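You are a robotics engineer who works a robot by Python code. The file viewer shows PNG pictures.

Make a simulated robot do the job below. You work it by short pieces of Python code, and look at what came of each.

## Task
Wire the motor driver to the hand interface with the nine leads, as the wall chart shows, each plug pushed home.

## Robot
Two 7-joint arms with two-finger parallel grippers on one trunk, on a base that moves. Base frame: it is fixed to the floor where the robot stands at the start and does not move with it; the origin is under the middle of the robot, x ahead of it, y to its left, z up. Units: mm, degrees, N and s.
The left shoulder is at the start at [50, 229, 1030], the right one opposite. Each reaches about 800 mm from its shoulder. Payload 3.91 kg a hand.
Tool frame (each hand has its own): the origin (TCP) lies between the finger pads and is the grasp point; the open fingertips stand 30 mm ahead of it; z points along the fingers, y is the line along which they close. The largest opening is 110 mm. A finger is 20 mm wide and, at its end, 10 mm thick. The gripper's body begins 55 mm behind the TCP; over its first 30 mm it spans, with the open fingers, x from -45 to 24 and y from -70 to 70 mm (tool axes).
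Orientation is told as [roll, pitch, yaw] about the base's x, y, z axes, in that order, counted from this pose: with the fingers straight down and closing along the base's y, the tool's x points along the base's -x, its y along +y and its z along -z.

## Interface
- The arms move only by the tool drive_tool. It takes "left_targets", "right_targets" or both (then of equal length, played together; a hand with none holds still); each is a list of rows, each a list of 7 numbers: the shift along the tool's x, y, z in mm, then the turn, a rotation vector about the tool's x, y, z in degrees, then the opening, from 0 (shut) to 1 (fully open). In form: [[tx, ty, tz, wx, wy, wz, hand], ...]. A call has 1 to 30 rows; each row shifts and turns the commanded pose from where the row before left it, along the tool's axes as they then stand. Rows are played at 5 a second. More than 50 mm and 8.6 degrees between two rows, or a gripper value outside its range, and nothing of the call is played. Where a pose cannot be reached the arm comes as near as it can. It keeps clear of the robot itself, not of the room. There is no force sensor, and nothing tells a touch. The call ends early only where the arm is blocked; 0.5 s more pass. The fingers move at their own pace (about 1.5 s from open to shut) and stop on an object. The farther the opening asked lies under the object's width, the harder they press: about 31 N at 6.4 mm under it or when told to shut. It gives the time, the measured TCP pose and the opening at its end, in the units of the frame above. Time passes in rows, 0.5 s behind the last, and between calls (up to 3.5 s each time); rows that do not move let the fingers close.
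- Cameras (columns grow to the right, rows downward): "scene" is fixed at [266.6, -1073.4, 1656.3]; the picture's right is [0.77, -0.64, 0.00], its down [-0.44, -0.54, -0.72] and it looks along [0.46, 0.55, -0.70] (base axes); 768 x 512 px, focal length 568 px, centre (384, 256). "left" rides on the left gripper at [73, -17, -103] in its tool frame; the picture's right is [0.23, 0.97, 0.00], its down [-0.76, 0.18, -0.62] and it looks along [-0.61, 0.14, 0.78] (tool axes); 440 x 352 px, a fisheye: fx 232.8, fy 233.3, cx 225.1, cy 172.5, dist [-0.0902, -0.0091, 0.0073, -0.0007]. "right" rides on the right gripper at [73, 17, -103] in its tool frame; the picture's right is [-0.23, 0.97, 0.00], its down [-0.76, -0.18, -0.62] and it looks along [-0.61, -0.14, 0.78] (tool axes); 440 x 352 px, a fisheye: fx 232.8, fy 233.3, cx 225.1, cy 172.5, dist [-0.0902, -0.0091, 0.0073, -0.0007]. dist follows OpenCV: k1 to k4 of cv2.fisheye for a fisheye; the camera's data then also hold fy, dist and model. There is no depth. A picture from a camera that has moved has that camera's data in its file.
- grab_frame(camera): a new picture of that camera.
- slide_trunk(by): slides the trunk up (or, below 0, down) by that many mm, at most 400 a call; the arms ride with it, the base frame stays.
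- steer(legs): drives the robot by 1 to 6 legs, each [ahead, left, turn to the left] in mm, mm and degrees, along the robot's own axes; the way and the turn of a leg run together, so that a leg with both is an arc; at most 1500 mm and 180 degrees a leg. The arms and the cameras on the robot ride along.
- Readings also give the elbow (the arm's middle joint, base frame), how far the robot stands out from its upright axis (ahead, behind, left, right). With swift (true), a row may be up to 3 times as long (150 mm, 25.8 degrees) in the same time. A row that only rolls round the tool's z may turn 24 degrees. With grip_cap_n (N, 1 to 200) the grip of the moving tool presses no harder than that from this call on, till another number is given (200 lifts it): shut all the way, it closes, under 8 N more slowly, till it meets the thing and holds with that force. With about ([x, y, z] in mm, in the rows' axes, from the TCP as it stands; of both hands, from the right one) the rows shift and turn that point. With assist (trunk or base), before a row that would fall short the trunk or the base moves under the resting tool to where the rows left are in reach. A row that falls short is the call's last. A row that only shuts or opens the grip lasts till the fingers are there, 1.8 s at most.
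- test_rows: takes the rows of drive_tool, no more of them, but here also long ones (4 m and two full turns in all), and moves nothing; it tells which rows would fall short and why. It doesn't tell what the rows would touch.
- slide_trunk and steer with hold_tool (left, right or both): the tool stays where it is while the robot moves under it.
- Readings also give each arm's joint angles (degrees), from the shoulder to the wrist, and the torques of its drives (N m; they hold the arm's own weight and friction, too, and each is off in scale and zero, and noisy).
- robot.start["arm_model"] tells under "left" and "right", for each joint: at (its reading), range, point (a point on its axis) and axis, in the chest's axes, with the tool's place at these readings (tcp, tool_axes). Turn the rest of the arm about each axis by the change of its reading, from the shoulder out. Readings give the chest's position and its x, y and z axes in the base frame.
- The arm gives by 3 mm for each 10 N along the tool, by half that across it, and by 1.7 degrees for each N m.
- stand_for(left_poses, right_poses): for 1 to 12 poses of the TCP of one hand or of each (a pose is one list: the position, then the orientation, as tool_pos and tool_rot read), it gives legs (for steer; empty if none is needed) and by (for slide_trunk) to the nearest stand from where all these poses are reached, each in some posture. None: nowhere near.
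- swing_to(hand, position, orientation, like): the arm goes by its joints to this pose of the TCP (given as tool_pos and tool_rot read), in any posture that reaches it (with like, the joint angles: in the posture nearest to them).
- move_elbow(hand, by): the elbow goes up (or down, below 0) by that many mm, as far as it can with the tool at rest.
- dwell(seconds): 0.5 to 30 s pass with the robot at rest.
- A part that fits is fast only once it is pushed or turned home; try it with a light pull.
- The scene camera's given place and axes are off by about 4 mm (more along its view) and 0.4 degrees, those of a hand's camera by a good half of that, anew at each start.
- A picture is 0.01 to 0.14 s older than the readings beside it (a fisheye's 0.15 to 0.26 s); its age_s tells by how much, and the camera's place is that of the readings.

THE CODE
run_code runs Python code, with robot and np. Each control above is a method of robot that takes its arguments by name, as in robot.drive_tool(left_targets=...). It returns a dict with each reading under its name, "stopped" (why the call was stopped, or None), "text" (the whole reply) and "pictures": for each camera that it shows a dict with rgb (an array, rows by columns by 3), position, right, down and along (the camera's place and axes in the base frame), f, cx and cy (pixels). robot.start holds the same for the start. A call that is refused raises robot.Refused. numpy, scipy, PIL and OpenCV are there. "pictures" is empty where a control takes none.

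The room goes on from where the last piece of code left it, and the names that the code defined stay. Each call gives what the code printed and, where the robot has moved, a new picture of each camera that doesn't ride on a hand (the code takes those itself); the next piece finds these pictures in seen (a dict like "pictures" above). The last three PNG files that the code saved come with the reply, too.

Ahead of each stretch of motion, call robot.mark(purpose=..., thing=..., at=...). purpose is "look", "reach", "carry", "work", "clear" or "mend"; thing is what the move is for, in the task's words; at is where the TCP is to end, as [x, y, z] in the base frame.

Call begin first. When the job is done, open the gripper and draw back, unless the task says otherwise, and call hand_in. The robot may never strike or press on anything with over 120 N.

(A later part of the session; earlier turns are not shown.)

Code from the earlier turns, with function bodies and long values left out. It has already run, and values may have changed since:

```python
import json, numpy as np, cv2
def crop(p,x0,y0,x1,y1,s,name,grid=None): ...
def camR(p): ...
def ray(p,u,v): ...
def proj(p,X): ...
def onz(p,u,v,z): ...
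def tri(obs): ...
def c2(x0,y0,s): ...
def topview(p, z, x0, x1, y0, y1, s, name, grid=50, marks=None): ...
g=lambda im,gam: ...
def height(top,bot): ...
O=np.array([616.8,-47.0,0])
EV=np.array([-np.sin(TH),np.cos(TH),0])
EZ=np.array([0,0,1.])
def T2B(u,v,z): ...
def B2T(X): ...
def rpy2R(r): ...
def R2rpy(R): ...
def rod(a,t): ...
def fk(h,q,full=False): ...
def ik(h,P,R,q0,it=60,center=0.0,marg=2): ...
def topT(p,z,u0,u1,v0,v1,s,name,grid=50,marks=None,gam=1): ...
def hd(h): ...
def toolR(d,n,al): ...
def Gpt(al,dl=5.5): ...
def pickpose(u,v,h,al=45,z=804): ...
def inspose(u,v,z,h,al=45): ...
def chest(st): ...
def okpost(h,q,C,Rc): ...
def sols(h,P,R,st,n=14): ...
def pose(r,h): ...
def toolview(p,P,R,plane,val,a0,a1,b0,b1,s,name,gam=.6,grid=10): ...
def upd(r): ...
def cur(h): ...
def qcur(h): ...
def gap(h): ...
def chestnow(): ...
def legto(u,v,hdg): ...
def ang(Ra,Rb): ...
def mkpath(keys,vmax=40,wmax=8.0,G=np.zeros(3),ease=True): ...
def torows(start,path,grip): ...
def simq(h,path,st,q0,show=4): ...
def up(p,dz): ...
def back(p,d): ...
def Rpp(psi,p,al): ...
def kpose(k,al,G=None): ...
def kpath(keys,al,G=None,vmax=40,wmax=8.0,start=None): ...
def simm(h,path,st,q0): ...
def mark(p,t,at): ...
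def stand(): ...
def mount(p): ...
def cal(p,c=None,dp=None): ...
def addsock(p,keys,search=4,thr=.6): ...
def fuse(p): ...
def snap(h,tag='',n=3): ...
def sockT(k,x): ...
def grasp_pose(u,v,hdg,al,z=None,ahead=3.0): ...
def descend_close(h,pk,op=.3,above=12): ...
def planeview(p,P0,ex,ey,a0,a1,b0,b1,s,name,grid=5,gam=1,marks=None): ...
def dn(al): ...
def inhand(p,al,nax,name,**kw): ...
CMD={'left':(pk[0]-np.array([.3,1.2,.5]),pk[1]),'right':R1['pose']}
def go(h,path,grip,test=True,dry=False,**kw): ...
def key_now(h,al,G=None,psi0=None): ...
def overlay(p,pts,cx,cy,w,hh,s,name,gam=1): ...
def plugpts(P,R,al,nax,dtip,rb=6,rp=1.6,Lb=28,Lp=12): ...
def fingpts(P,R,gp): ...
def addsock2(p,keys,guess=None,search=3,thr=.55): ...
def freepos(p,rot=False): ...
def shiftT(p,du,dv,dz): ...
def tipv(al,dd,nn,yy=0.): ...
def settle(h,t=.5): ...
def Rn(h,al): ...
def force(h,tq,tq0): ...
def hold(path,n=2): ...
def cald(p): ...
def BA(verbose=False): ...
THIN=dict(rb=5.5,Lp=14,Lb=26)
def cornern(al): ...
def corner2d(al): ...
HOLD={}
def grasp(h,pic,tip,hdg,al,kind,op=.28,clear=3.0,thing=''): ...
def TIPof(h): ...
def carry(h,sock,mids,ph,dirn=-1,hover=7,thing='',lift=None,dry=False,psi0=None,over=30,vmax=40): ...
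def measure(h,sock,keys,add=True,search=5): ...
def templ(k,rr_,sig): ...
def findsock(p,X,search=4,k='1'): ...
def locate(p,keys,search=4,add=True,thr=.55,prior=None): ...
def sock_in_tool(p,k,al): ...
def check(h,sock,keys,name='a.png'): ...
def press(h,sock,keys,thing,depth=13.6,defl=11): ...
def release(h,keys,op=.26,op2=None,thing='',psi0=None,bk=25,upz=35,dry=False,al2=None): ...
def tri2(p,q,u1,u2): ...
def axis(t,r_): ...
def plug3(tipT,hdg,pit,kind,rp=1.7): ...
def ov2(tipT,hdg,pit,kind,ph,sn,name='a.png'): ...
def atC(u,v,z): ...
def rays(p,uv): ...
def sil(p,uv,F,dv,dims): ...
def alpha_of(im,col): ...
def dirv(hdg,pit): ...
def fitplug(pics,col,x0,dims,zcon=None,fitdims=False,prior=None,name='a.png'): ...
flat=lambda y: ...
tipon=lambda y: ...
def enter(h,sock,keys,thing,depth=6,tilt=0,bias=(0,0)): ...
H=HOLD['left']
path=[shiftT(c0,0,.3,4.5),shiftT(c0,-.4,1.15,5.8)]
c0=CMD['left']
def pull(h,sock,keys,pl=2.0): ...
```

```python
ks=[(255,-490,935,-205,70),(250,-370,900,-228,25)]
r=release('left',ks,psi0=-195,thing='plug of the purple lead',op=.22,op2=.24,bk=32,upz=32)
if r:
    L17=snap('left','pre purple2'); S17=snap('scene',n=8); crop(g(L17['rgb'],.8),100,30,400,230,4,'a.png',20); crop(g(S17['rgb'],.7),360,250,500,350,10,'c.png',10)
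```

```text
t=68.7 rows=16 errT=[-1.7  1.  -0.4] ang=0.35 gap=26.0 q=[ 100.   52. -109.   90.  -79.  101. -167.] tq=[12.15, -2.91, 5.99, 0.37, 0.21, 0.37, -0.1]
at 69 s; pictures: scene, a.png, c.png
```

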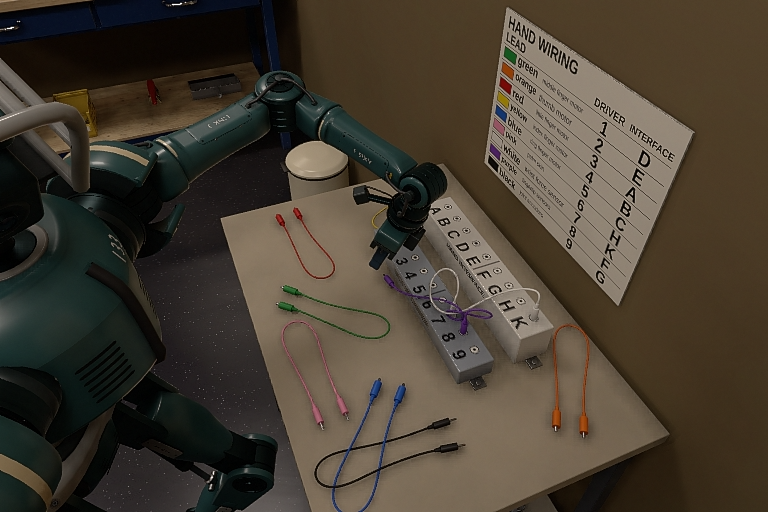

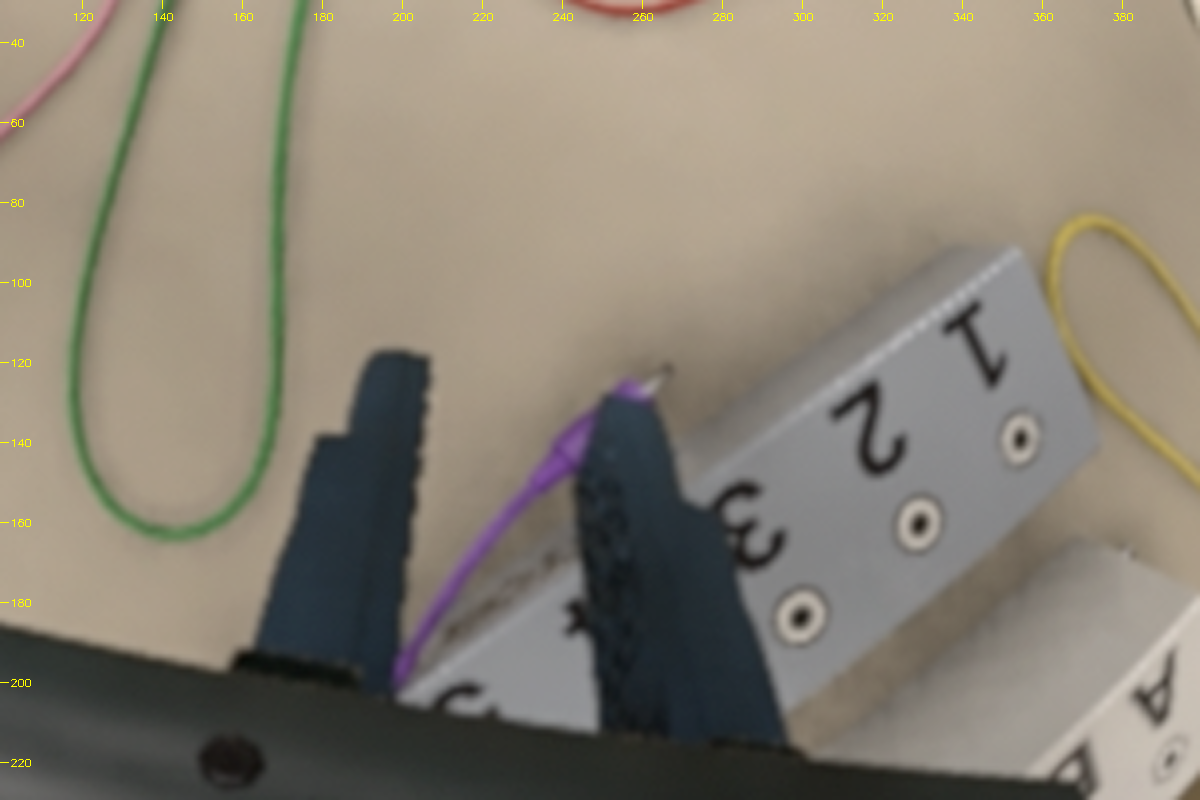

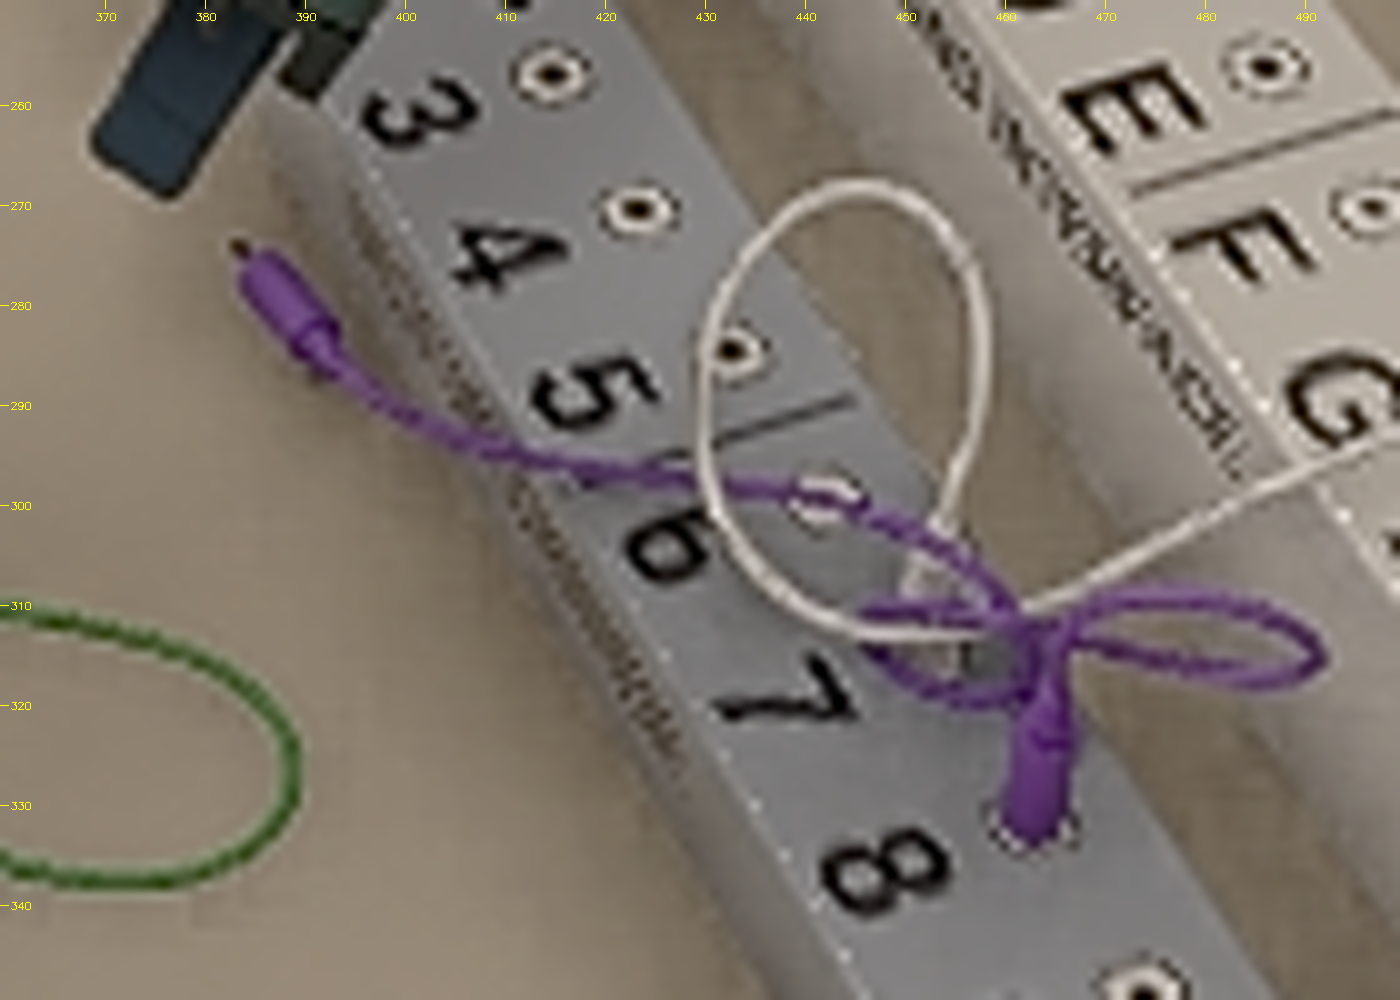

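```python
locate(L17,'123',3,add=True)
a_=c2(100,30,4); b_=c2(360,250,10)
tA=tri2(L17,S17,a_(668,369),b_(238,247)); rA=tri2(L17,S17,a_(569,452),b_(316,337)); print(tA,rA,axis(tA[0],rA[0]))
topT(cald(L17),838,240,320,-400,-260,8,'a.png',grid=10)
topT(cald(L17),801,240,320,-400,-260,8,'b.png',grid=10)
```

```text
1:0.91 2:0.94 3:0.94 dpT [ 1.84 -1.37  0.48] maxres px 0.09
(array([ 274.07, -320.67,  803.82]), [array([-0., -0.]), array([ 0., -0.])]) (array([ 275.88, -356.42,  810.57]), [array([0.3, 0.5]), array([-0.3,  0.1])]) (np.float64(36.4), np.float64(92.9), np.float64(10.7))
at 69 s; pictures: a.png, b.png
```

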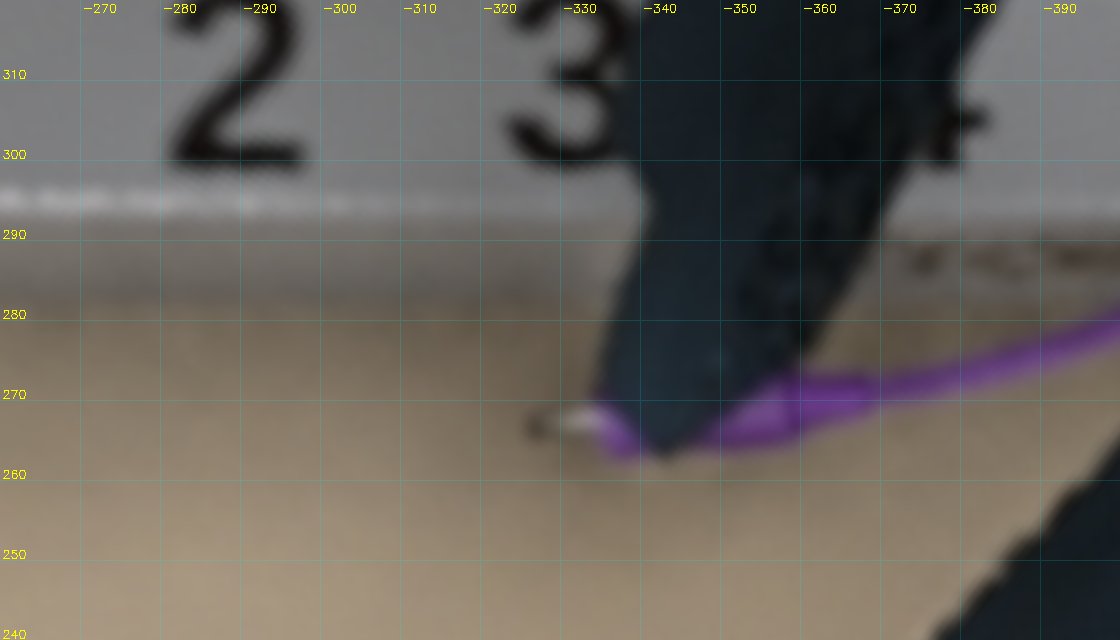

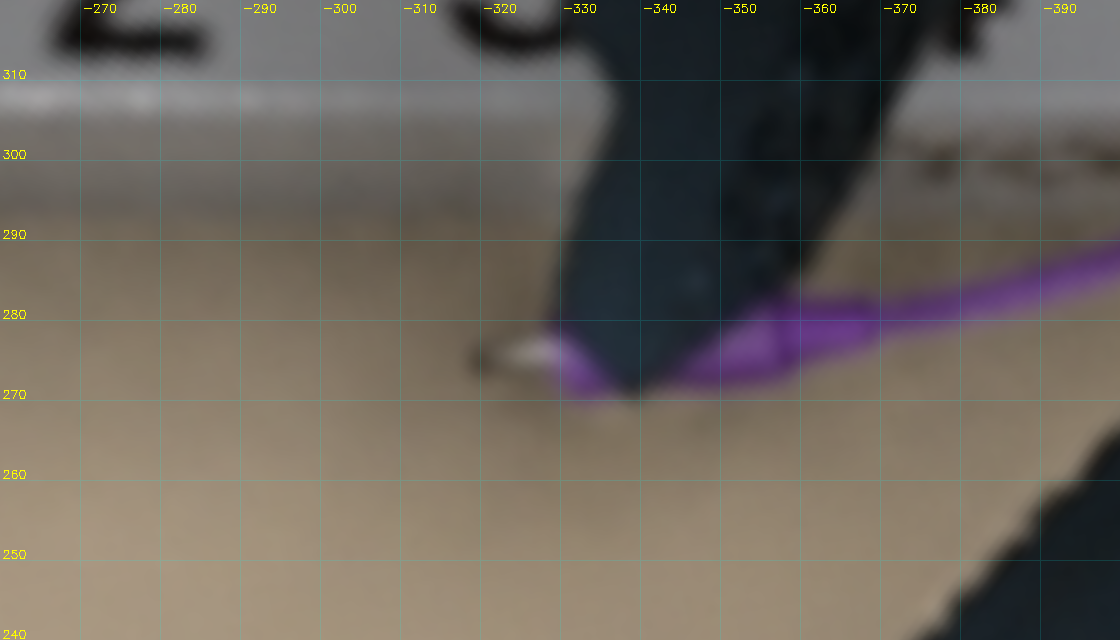

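```python
gp=gap('left'); C1=np.array([-10,gp/2,30]); off=L17['pose'][0]+L17['dp'][:3]-CMD['left'][0]; print(B2T(O+off))
def atC(u,v,z,pit,lean=0):
    R=Rpp(-229,pit,45); R=rod(EV,np.radians(-lean))@R; return (T2B(u,v,z)-R@C1-off,R)
print(B2T(O+atC(0,0,0,45,2.5)[1][:,2]))
p1=mkpath([CMD['left'],atC(274,-321,850,45,2.5),atC(278.6,-321,825,45,2.5),atC(278.6,-321,802.8,45,2.5)],vmax=18,wmax=6)
p2=mkpath([p1[-1],atC(270,-323,802.8,44,1),atC(260,-336,802.8,30),atC(252,-351,803,13)],vmax=8,wmax=5)
mark('reach','second plug of the purple lead',p2[-1][0])
r=go('left',hold(p1+[p1[-1]]+p2),.24)
if r:
    L18=snap('left','at purple2'); S18=snap('scene',n=8); crop(g(L18['rgb'],.8),170,80,290,220,8,'a.png',10); crop(g(S18['rgb'],.7),360,260,420,305,18,'c.png',5); print(r['chest axes'][2])
```

```text
[-0.19 -0.62 -0.47]
[ 0.04 -0.   -1.  ]
t=73.0 rows=21 errT=[ 0.2 -2.  -0.3] ang=0.32 gap=26.0 q=[  90.   44. -115.   79.  -80.   97. -171.] tq=[13.74, -0.08, 5.4, 0.92, 0.24, 0.63, -0.12]
[0.0, -0.0001, 1.0]
at 73 s; pictures: scene, a.png, c.png
```

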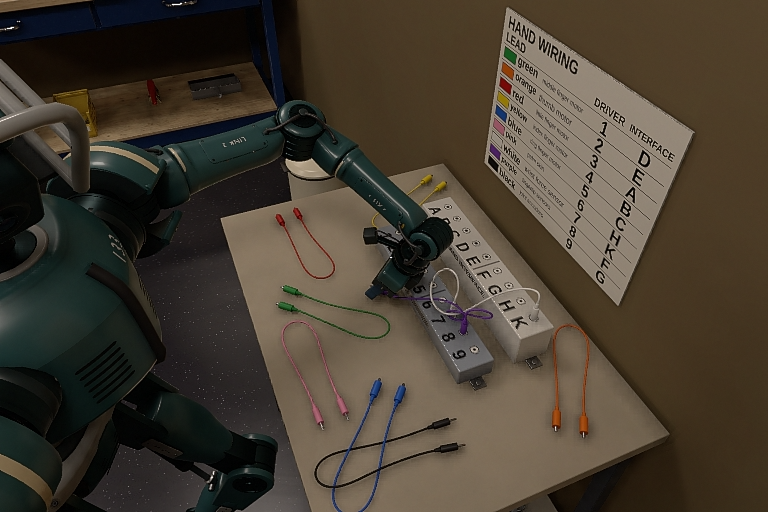

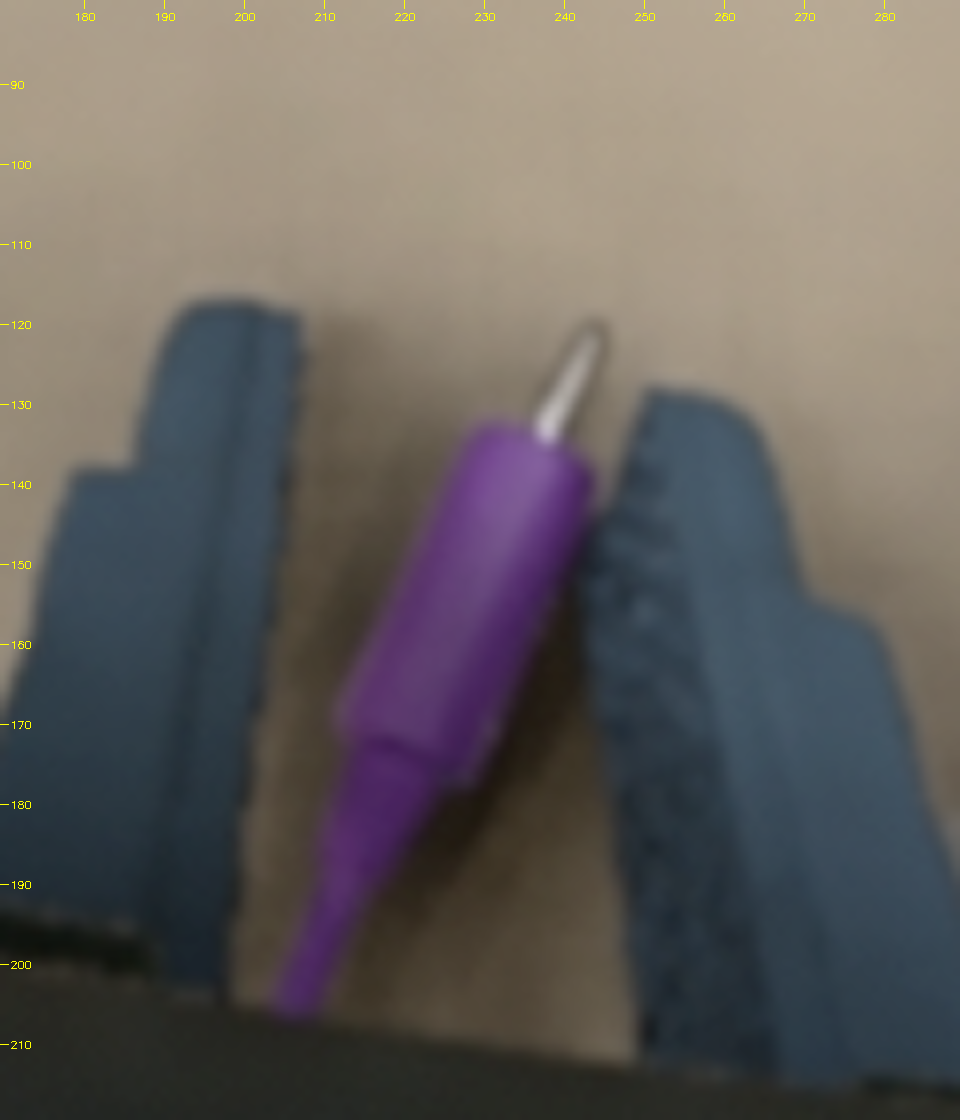

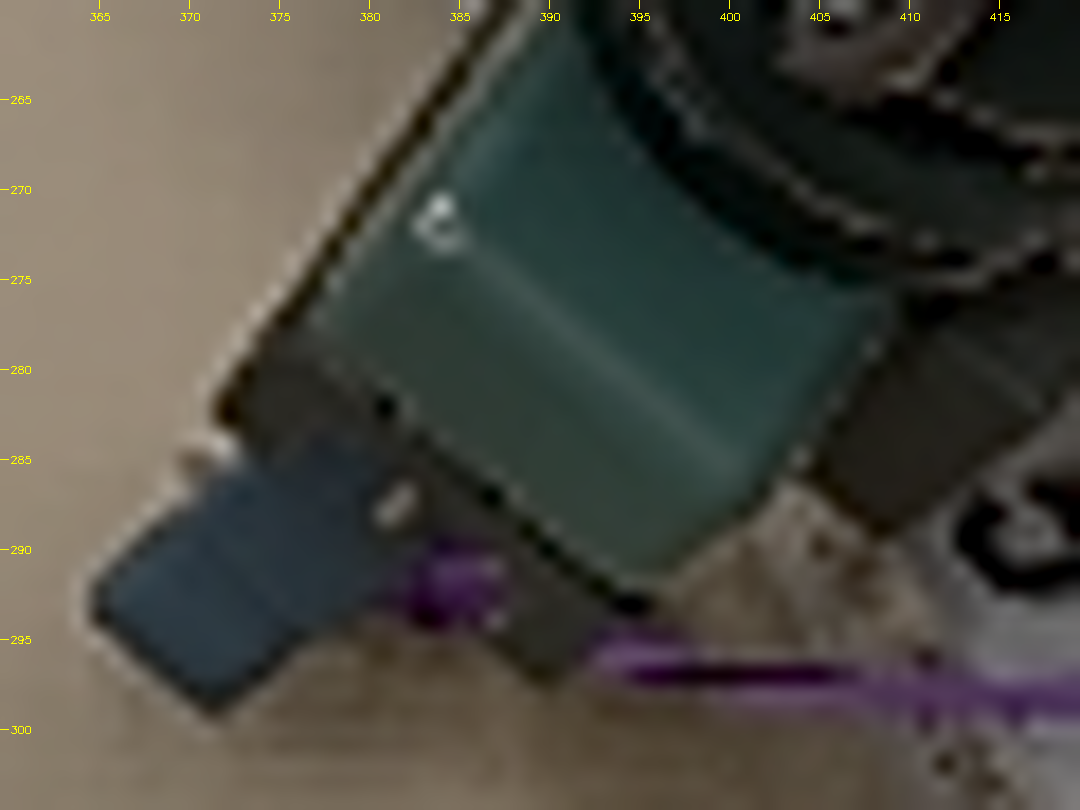

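```python
locate(L18,'12',3,add=True)
a_=c2(170,80,8); b_=c2(360,260,18); q=cald(L18)
print('tip tri',tri2(L18,S18,a_(598,319),b_(190,455)))
def along_ray(q,uv,zs):
    o,dr=ray(q,*uv); return [o+dr*(z-o[2])/dr[2] for z in zs]
zs=np.arange(805,826,2.5)
cols=[]
for uv,col in ((a_(407,757),(0,255,0)),(a_(347,880),(255,255,0)),(a_(297,1010),(0,255,255))): cols.append((along_ray(q,uv,zs),col))
overlay(S18,cols,387,292,36,24,34,'a.png',.7)
for z in (802,803,804): print(B2T(onz(q,*a_(598,319),z)))
print([B2T(x).round(1) for x in cols[0][0]][:5],[B2T(x).round(1) for x in cols[2][0]][:6])
```

```text
1:0.91 2:0.92 dpT [ 1.37 -0.94  0.48] maxres px 0.03
tip tri (array([ 236.89, -338.01,  804.15]), [array([0.3, 1. ]), array([-0.3, -0. ])])
[ 236.38 -337.23  802.  ]
[ 236.33 -337.47  803.  ]
[ 236.28 -337.7   804.  ]
[array([ 255.3, -373.6,  805. ]), array([ 254.8, -373.6,  807.5]), array([ 254.4, -373.6,  810. ]), array([ 254. , -373.6,  812.5]), array([ 253.5, -373.6,  815. ])] [array([ 266.4, -394.4,  805. ]), array([ 265.8, -394.1,  807.5]), array([ 265.1, -393.8,  810. ]), array([ 264.5, -393.4,  812.5]), array([ 263.9, -393.1,  815. ]), array([ 263.3, -392.8,  817.5])]
at 73 s; pictures: a.png
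```

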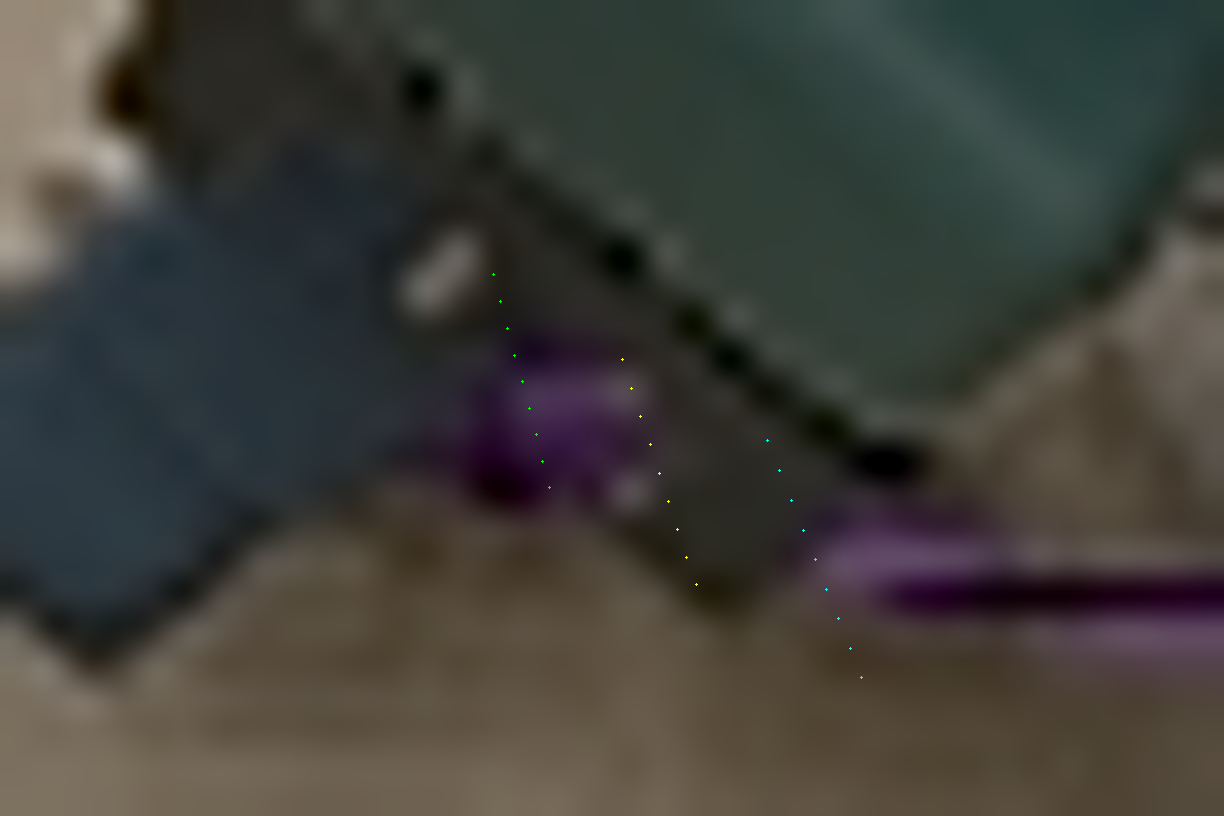

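```python
tipT=np.array([236.35,-337.4,802.6]); rear=np.array([254.3,-373.6,810.6]); cen=tipT+(rear-tipT)*27/40.5
Rg=Rpp(-229,11.5,45); Pt=T2B(*cen)-Rg@tipv(45,45.8-27,22.0); off=L18['pose'][0]+L18['dp'][:3]-CMD['left'][0]
pk=(Pt-off,Rg); print('move',B2T(O+pk[0]-CMD['left'][0]),'corner z',(Pt+Rg@np.array([-10,0,30]))[2])
mid=((CMD['left'][0]+pk[0])/2,Rg)
r=go('left',[mid,pk,pk,pk,pk],[.23,.2,0,0,0])
L19=snap('left','grip purple'); P,R=locate(L19,'12',2,add=True); 
Xt=R.T@(T2B(*cen)-P); print('centre d,n',Xt@dn(45)[0],Xt@dn(45)[1])
inhand(L19,45,22,'a.png',gam=.8)
HOLD['left']=dict(al=45,kind=THIN,d=45.8,n=22.,y=-.3)
BA()
```

```text
move [ 9.6  -4.88 -1.06] corner z 802.7038494868993
t=74.8 rows=5 errT=[-1.3 -2.1  0.7] ang=0.39 gap=10.5 q=[  88.   42. -112.   75.  -81.  100. -172.] tq=[13.95, -1.28, 5.43, 0.54, 0.27, 0.62, -0.12]
1:0.91 2:0.91 dpT [ 1.61 -0.38  0.53] maxres px 0.07
centre d,n 18.450312954290784 23.064217707977143
scene [-2.41  1.89  1.42 -0.   -0.19  0.3 ] +- [3.22 3.02 2.21 0.15 0.16 0.14]
left [-1.31 -0.23  0.49 -0.04  0.27  0.22] +- [0.32 0.3  0.31 0.08 0.07 0.05]
right [ 0.5   0.56  1.19 -0.12 -0.04 -0.16] +- [1.92 1.89 2.09 0.19 0.16 0.16]
geo [ 339.06 -247.36  839.8   453.83 -247.46  874.64   42.01   -0.16   -0.15  806.28] +- [0.34 0.39 0.33 0.59 0.66 0.56 0.07 0.07 0.1  0.49]
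open 7[-0.1 -0.2 -0.1] hover K[ 0.2 -0.2  0.2] pre purple[-0.3  0.2 -0.2] pre purple2[ 0.4 -0.9  0.1] at purple2[ 0.1 -0.2  0. ] grip purple[0.3 0.1 0.3] st1[ 0.4 -0.   0.1] st1[-0.1 -0.1 -0.1] None[0.1 0.1 0.1] None[-0.1  0.1 -0.2]
at 75 s; pictures: scene, a.png
```

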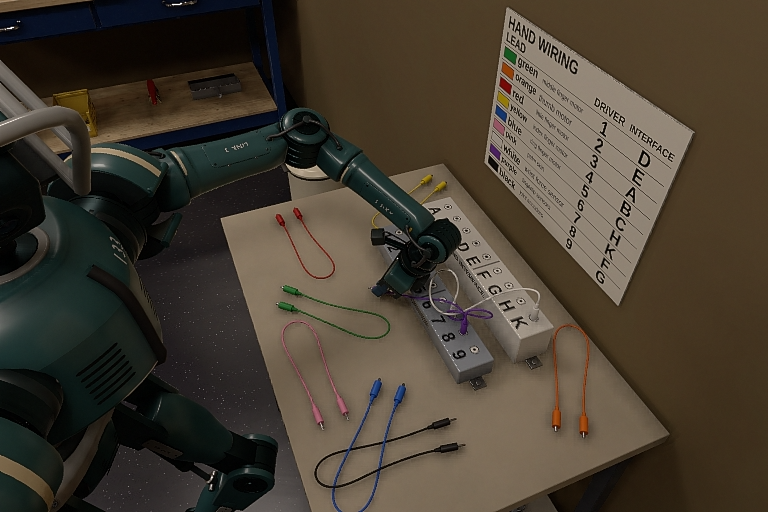

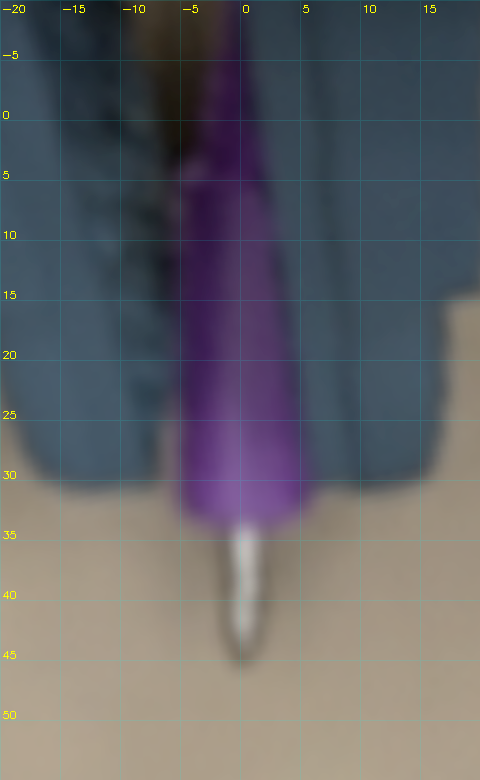

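```python
HOLD['left'].update(d=45.9,n=22.8,y=-.15)
mids=[(290,-365,900,-215,60),(400,-410,920,-208,88)]
ok=carry('left','F',mids,-25,hover=4,lift=(-3,0,35),psi0=-229,dry=True,over=28)
if ok:
    r=carry('left','F',mids,-25,hover=4,thing='second plug of the purple lead',lift=(-3,0,35),psi0=-229,over=28,vmax=32)
    p=measure('left','F','CDEGH',add=True,search=2.4); S=snap('scene',n=6); crop(S,360,230,560,360,7,'c.png',20)
```

```text
{'m': 2, 'e': np.float64(0.3), 'ok': True, 'jump': 13, 'q': array([  85.,   57.,  -94.,   88., -124.,   45., -134.])}
test ok 14
t=78.3 rows=17 errT=[-1.2 -0.7  1.4] ang=0.45 gap=10.5 q=[  89.   56. -101.   88. -124.   43. -131.] tq=[13.29, -1.01, 7.14, 1.12, -0.02, -0.35, -0.11]
C:0.83 D:0.87 E:0.82 G:0.76 H:0.59 dpT [-0.23 -0.69  0.07] maxres px 0.12
tip-socket [-0.66 -0.82  4.83]
at 78 s; pictures: scene, a.png, b.png, c.png
```

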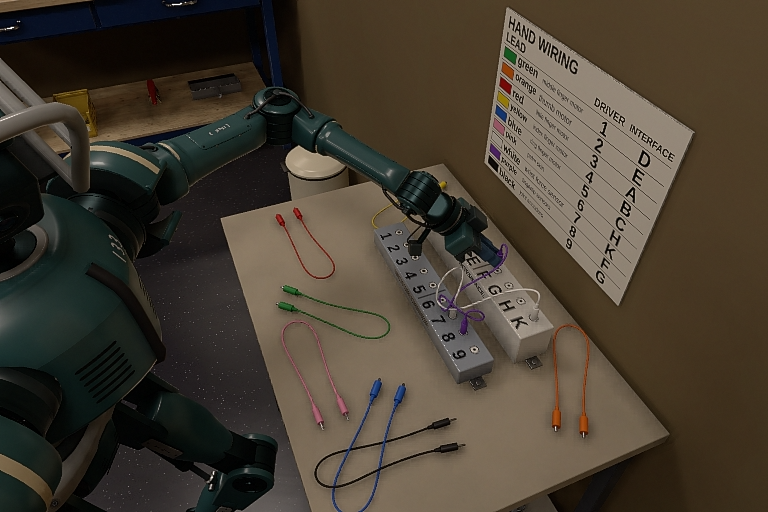

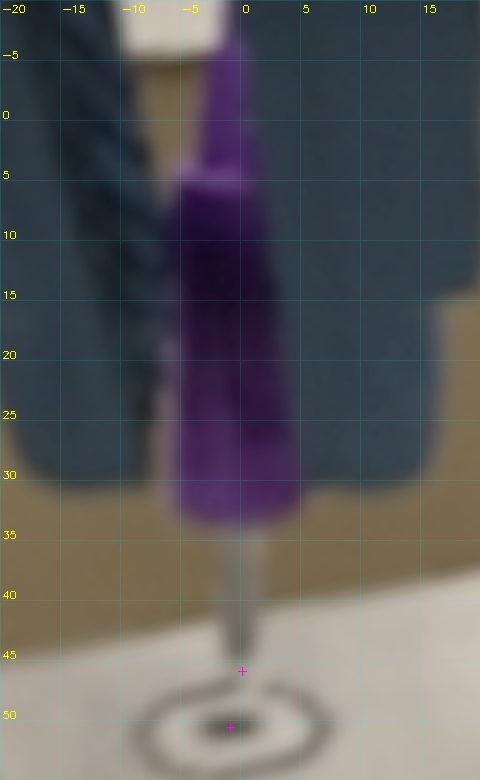

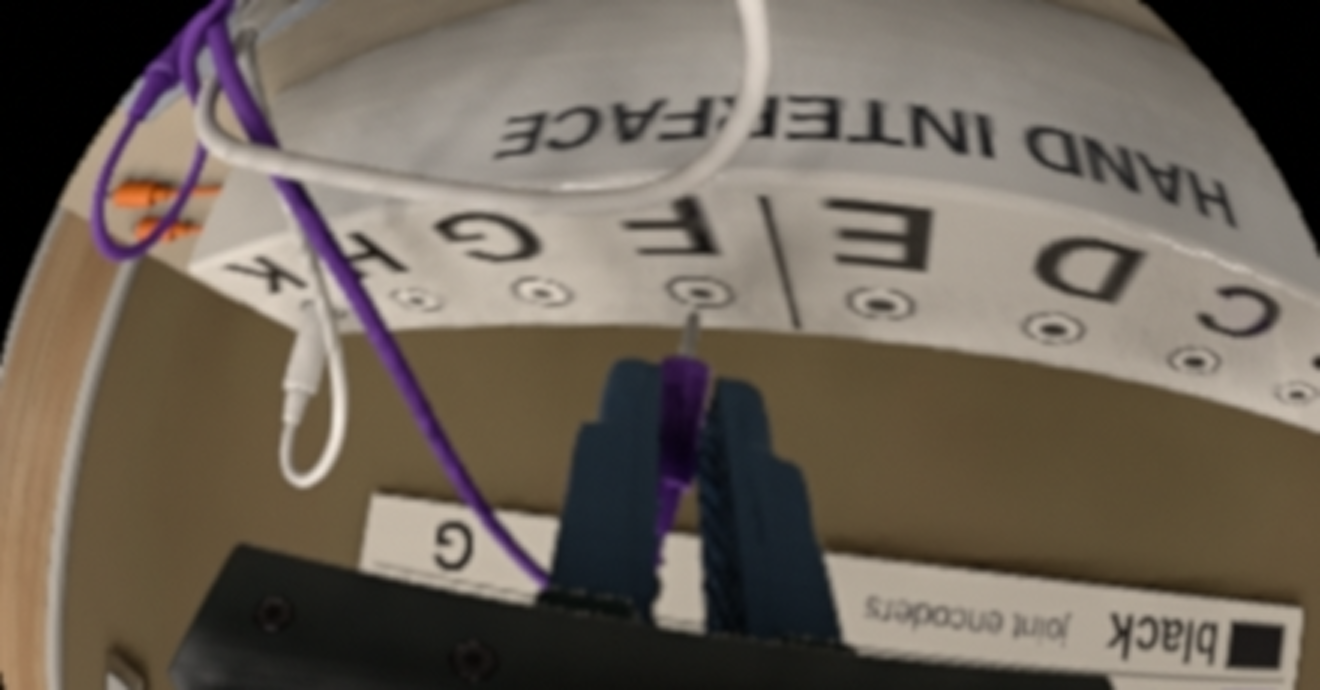

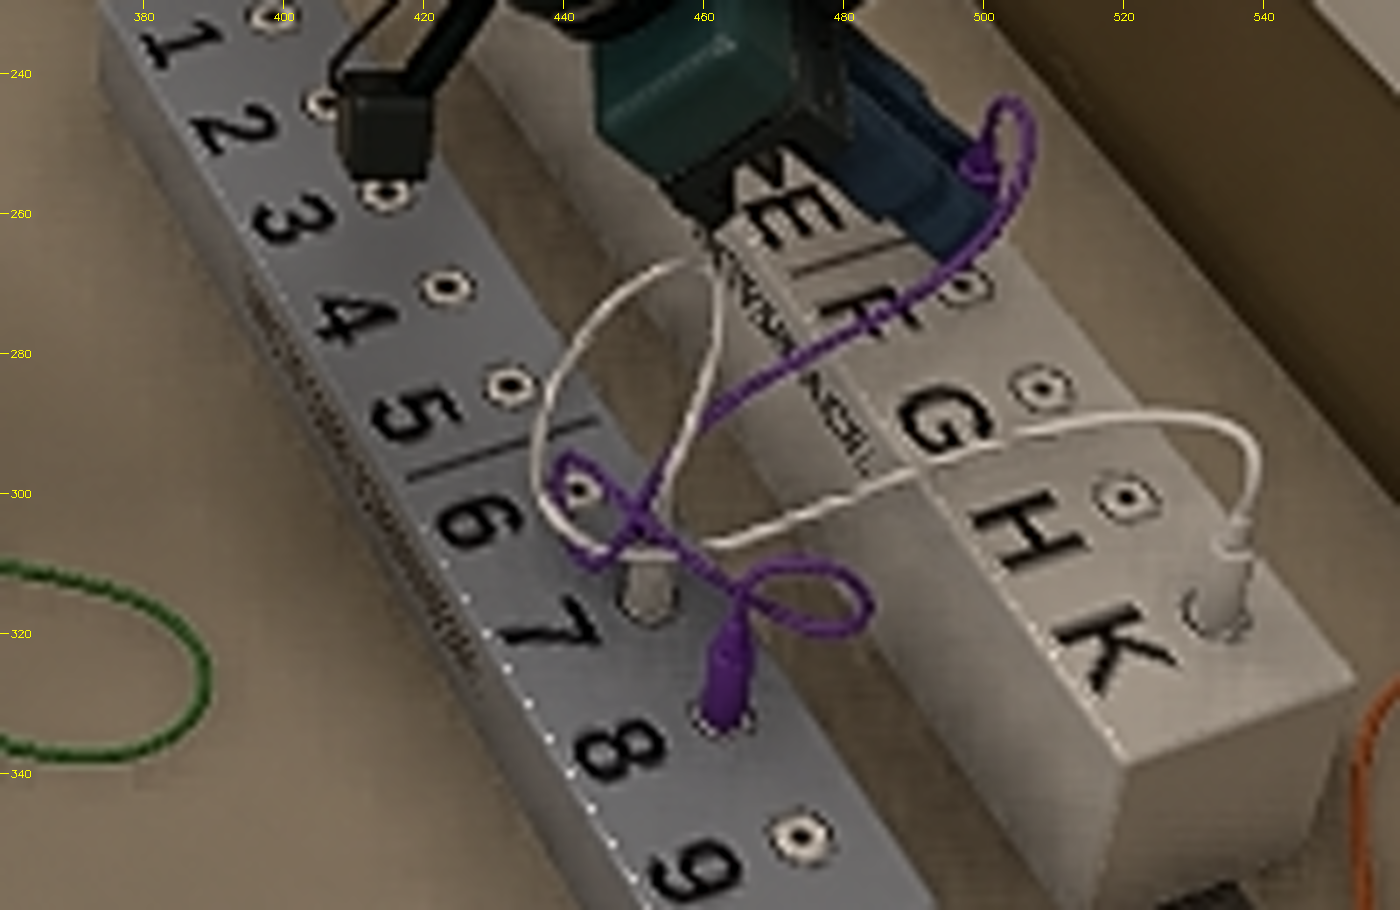

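```python
def seat(h,sock,keys,thing,tilt=0,bias=(0,0)):
    H=HOLD[h]; Lp=H['kind']['Lp']
    p=enter(h,sock,keys,thing,tilt=tilt,bias=bias,depth=6 if Lp>10 else 5)
    if H['e'][2]>-1.3: print('NOT IN'); return False
    p=press(h,sock,keys,thing,depth=Lp-.2)
    if H['e'][2]>-Lp+1.2: print('NOT HOME'); return False
    p=pull(h,sock,keys); return True
HOLD['left'].update(d=45.7,y=.15)
seat('left','F','CDE','second plug of the purple lead')
```

```text
t=79.6 rows=6 errT=[-0.1 -2.5  3.1] ang=0.56 gap=10.5 q=[  88.   56. -101.   87. -124.   42. -131.] tq=[11.37, 0.43, 5.37, 0.96, -0.02, 0.02, -0.07]
C:0.80 D:0.85 E:0.80 dpT [-0.68  1.13 -1.11] maxres px 0.07
tip-socket [ 0.08  0.18 -4.3 ] deflT [-0.   0.1  1.7] F [-0.3 -1.1  3.1] chest [-4.  2.] sock(d,n,y) [41.4  22.81 -0.03]
t=80.9 rows=6 errT=[-0.8 -0.6 10.7] ang=1.23 gap=10.5 q=[  86.   56. -101.   87. -127.   40. -129.] tq=[4.36, -0.07, 0.86, 0.93, 0.74, 0.72, -0.09]
C:0.71 D:0.71 E:0.75 dpT [-0.44  0.46 -0.04] maxres px 0.13
tip-socket [  0.73   0.08 -14.37] deflT [ 0.1  0.4 10.1] F [-3.8 -0.3 15.4] chest [-16.   6.] sock(d,n,y) [31.33 22.4  -0.21]
t=81.8 rows=4 errT=[ 0.5 -2.7 -0.2] ang=0.34 gap=10.5 q=[  87.   56. -101.   86. -125.   41. -130.] tq=[13.87, -0.21, 7.68, 0.57, -0.14, -0.43, -0.09]
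C:0.71 D:0.81 E:0.75 dpT [-0.29  1.17 -0.49] maxres px 0.02
tip-socket [  0.51   0.14 -14.51] deflT [ 0.7  0.  -1.7] F [-0.7 -0.8 -0.9] chest [2. 0.] sock(d,n,y) [31.19 22.34 -0.17]
moved out by -0.14
at 82 s; pictures: scene, a.png, b.png
```

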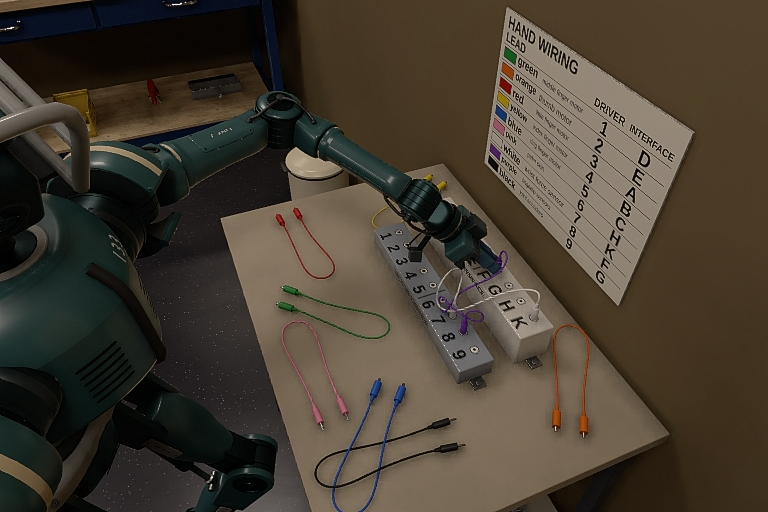

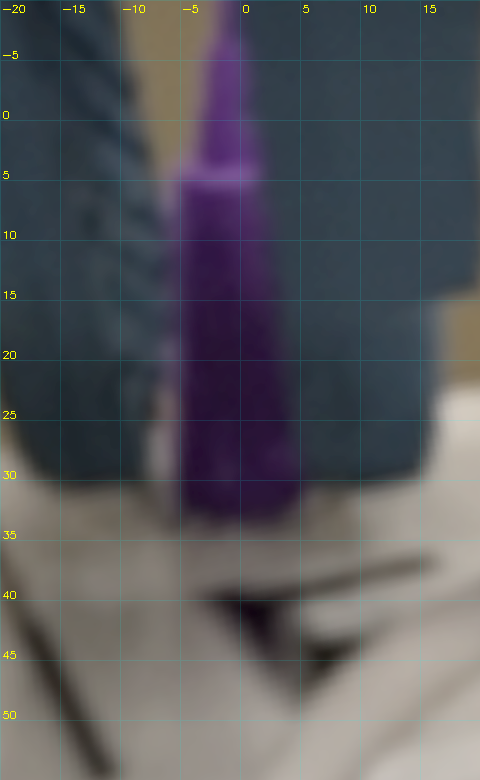

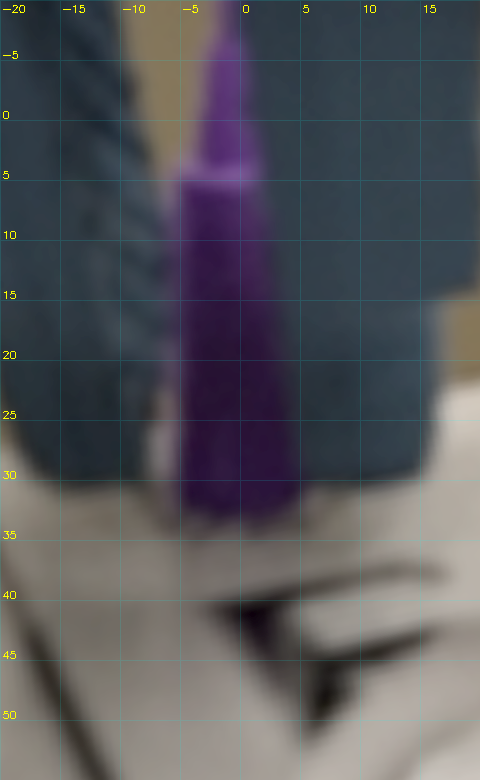

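```python
ks=[(320,-420,985,-195,80),(170,-520,930,-125,30),(92,-579,880,-90,2),(92,-579,851,-89.4,0)]
ok=release('left',ks,psi0=-205,dry=True)
if ok:
    r=release('left',ks,psi0=-205,thing='second plug of the purple lead',op=.24,op2=.28,bk=28,upz=35)
    L20=snap('left','pre pink'); S20=snap('scene',n=8); crop(g(L20['rgb'],.9),0,0,440,230,3,'b.png',20); crop(g(S20['rgb'],.7),400,230,560,360,8,'c.png',10)
    topT(cald(L20),805.5,50,130,-620,-540,10,'a.png',grid=5)
```

```text
[ 454. -457.  893. -205.   90.] {'m': 12, 'e': np.float64(0.0), 'ok': True, 'jump': 13, 'q': array([  61.,   60.,  -84.,  131., -121.,   40.,   10.])}
test ok 23
t=87.6 rows=27 errT=[-1.2 -1.9 -1.4] ang=0.43 gap=30.8 q=[  70.   60.  -95.  130. -123.   36.   15.] tq=[9.04, 1.15, 5.75, 3.22, 0.18, -0.59, -0.18]
at 88 s; pictures: scene, b.png, c.png, a.png
```

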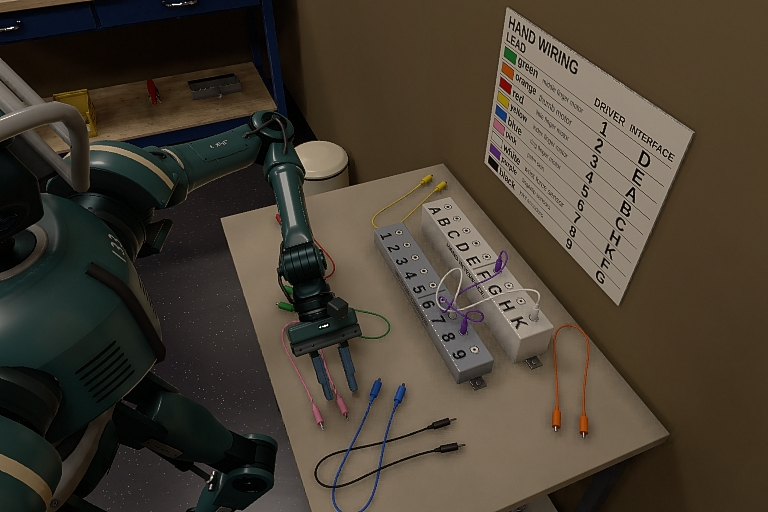

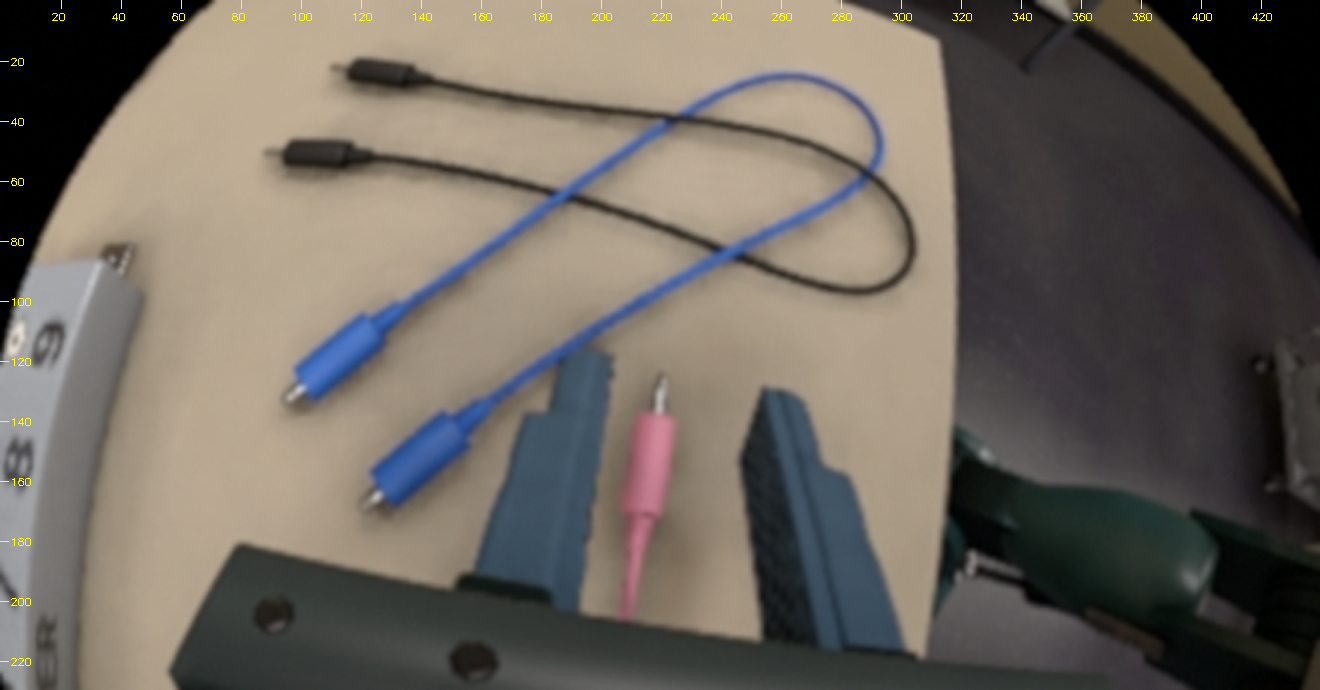

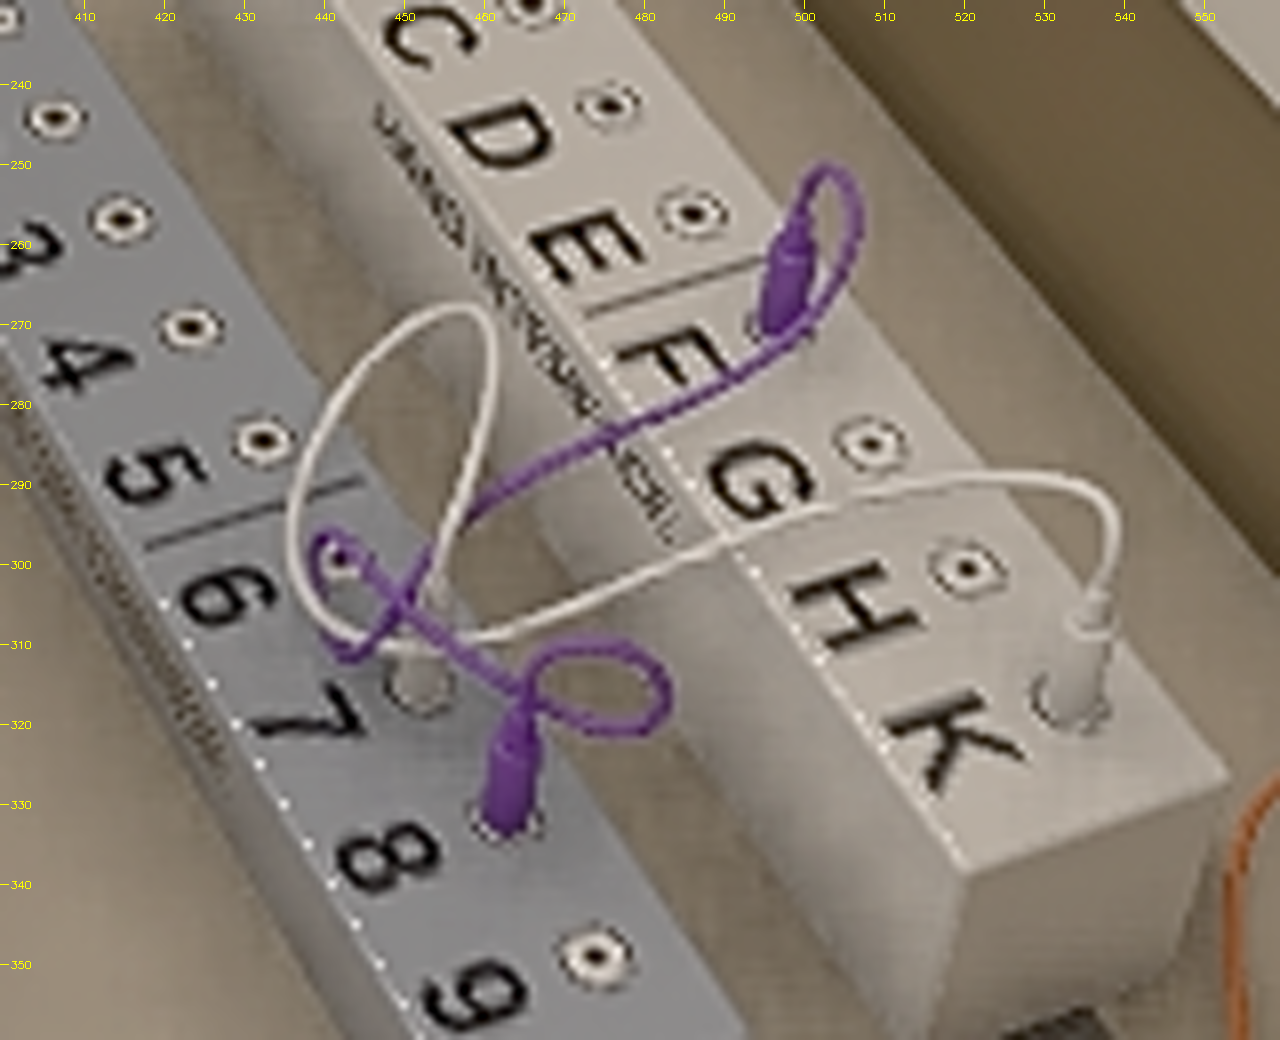

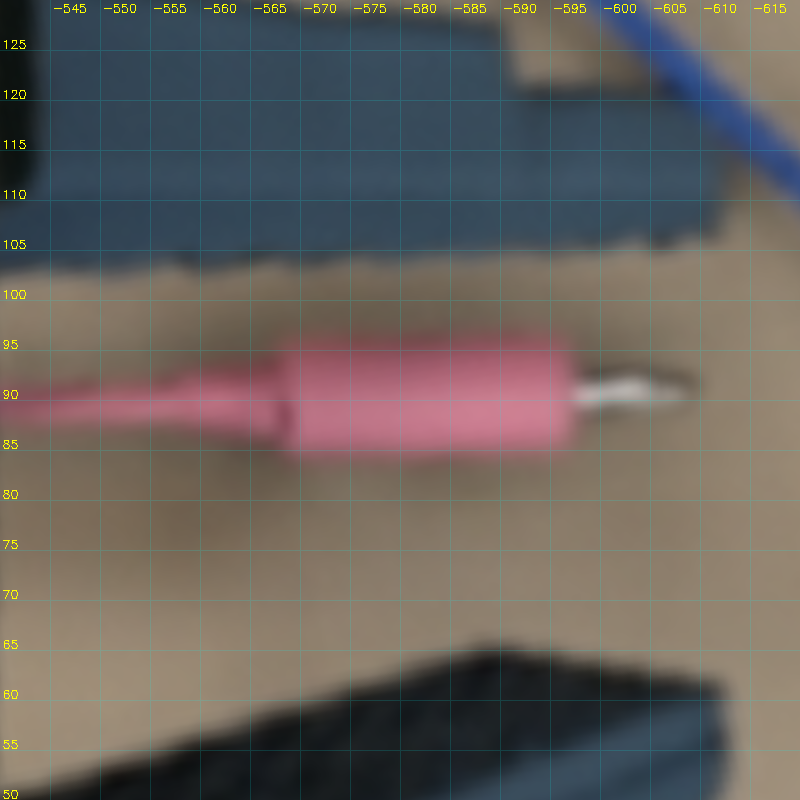

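```python
r=grasp('left',L20,(90.7,-609.3),-89,45,THIN,thing='plug of the pink lead')
mids=[(200,-500,885,-150,55),(300,-425,868,-205,88)]
carry('left','6',mids,-35,hover=4,lift=(3,0,35),psi0=-89,dry=True,over=14)
```

```text
t=89.7 rows=7 errT=[-0.3 -0.   0.9] ang=0.40 gap=10.2 q=[  62.   58.  -95.  126. -130.   32.   15.] tq=[8.85, 2.57, 5.54, 3.46, 0.11, -0.75, -0.1]
corner z 800.52 chest [0.0, 0.0, 1.0]
{'m': 16, 'e': np.float64(0.0), 'ok': True, 'jump': 13, 'q': array([  75.,   69.,  -93.,  112., -137.,   43., -126.])}
test ok 22
at 90 s; pictures: scene, a.png
```

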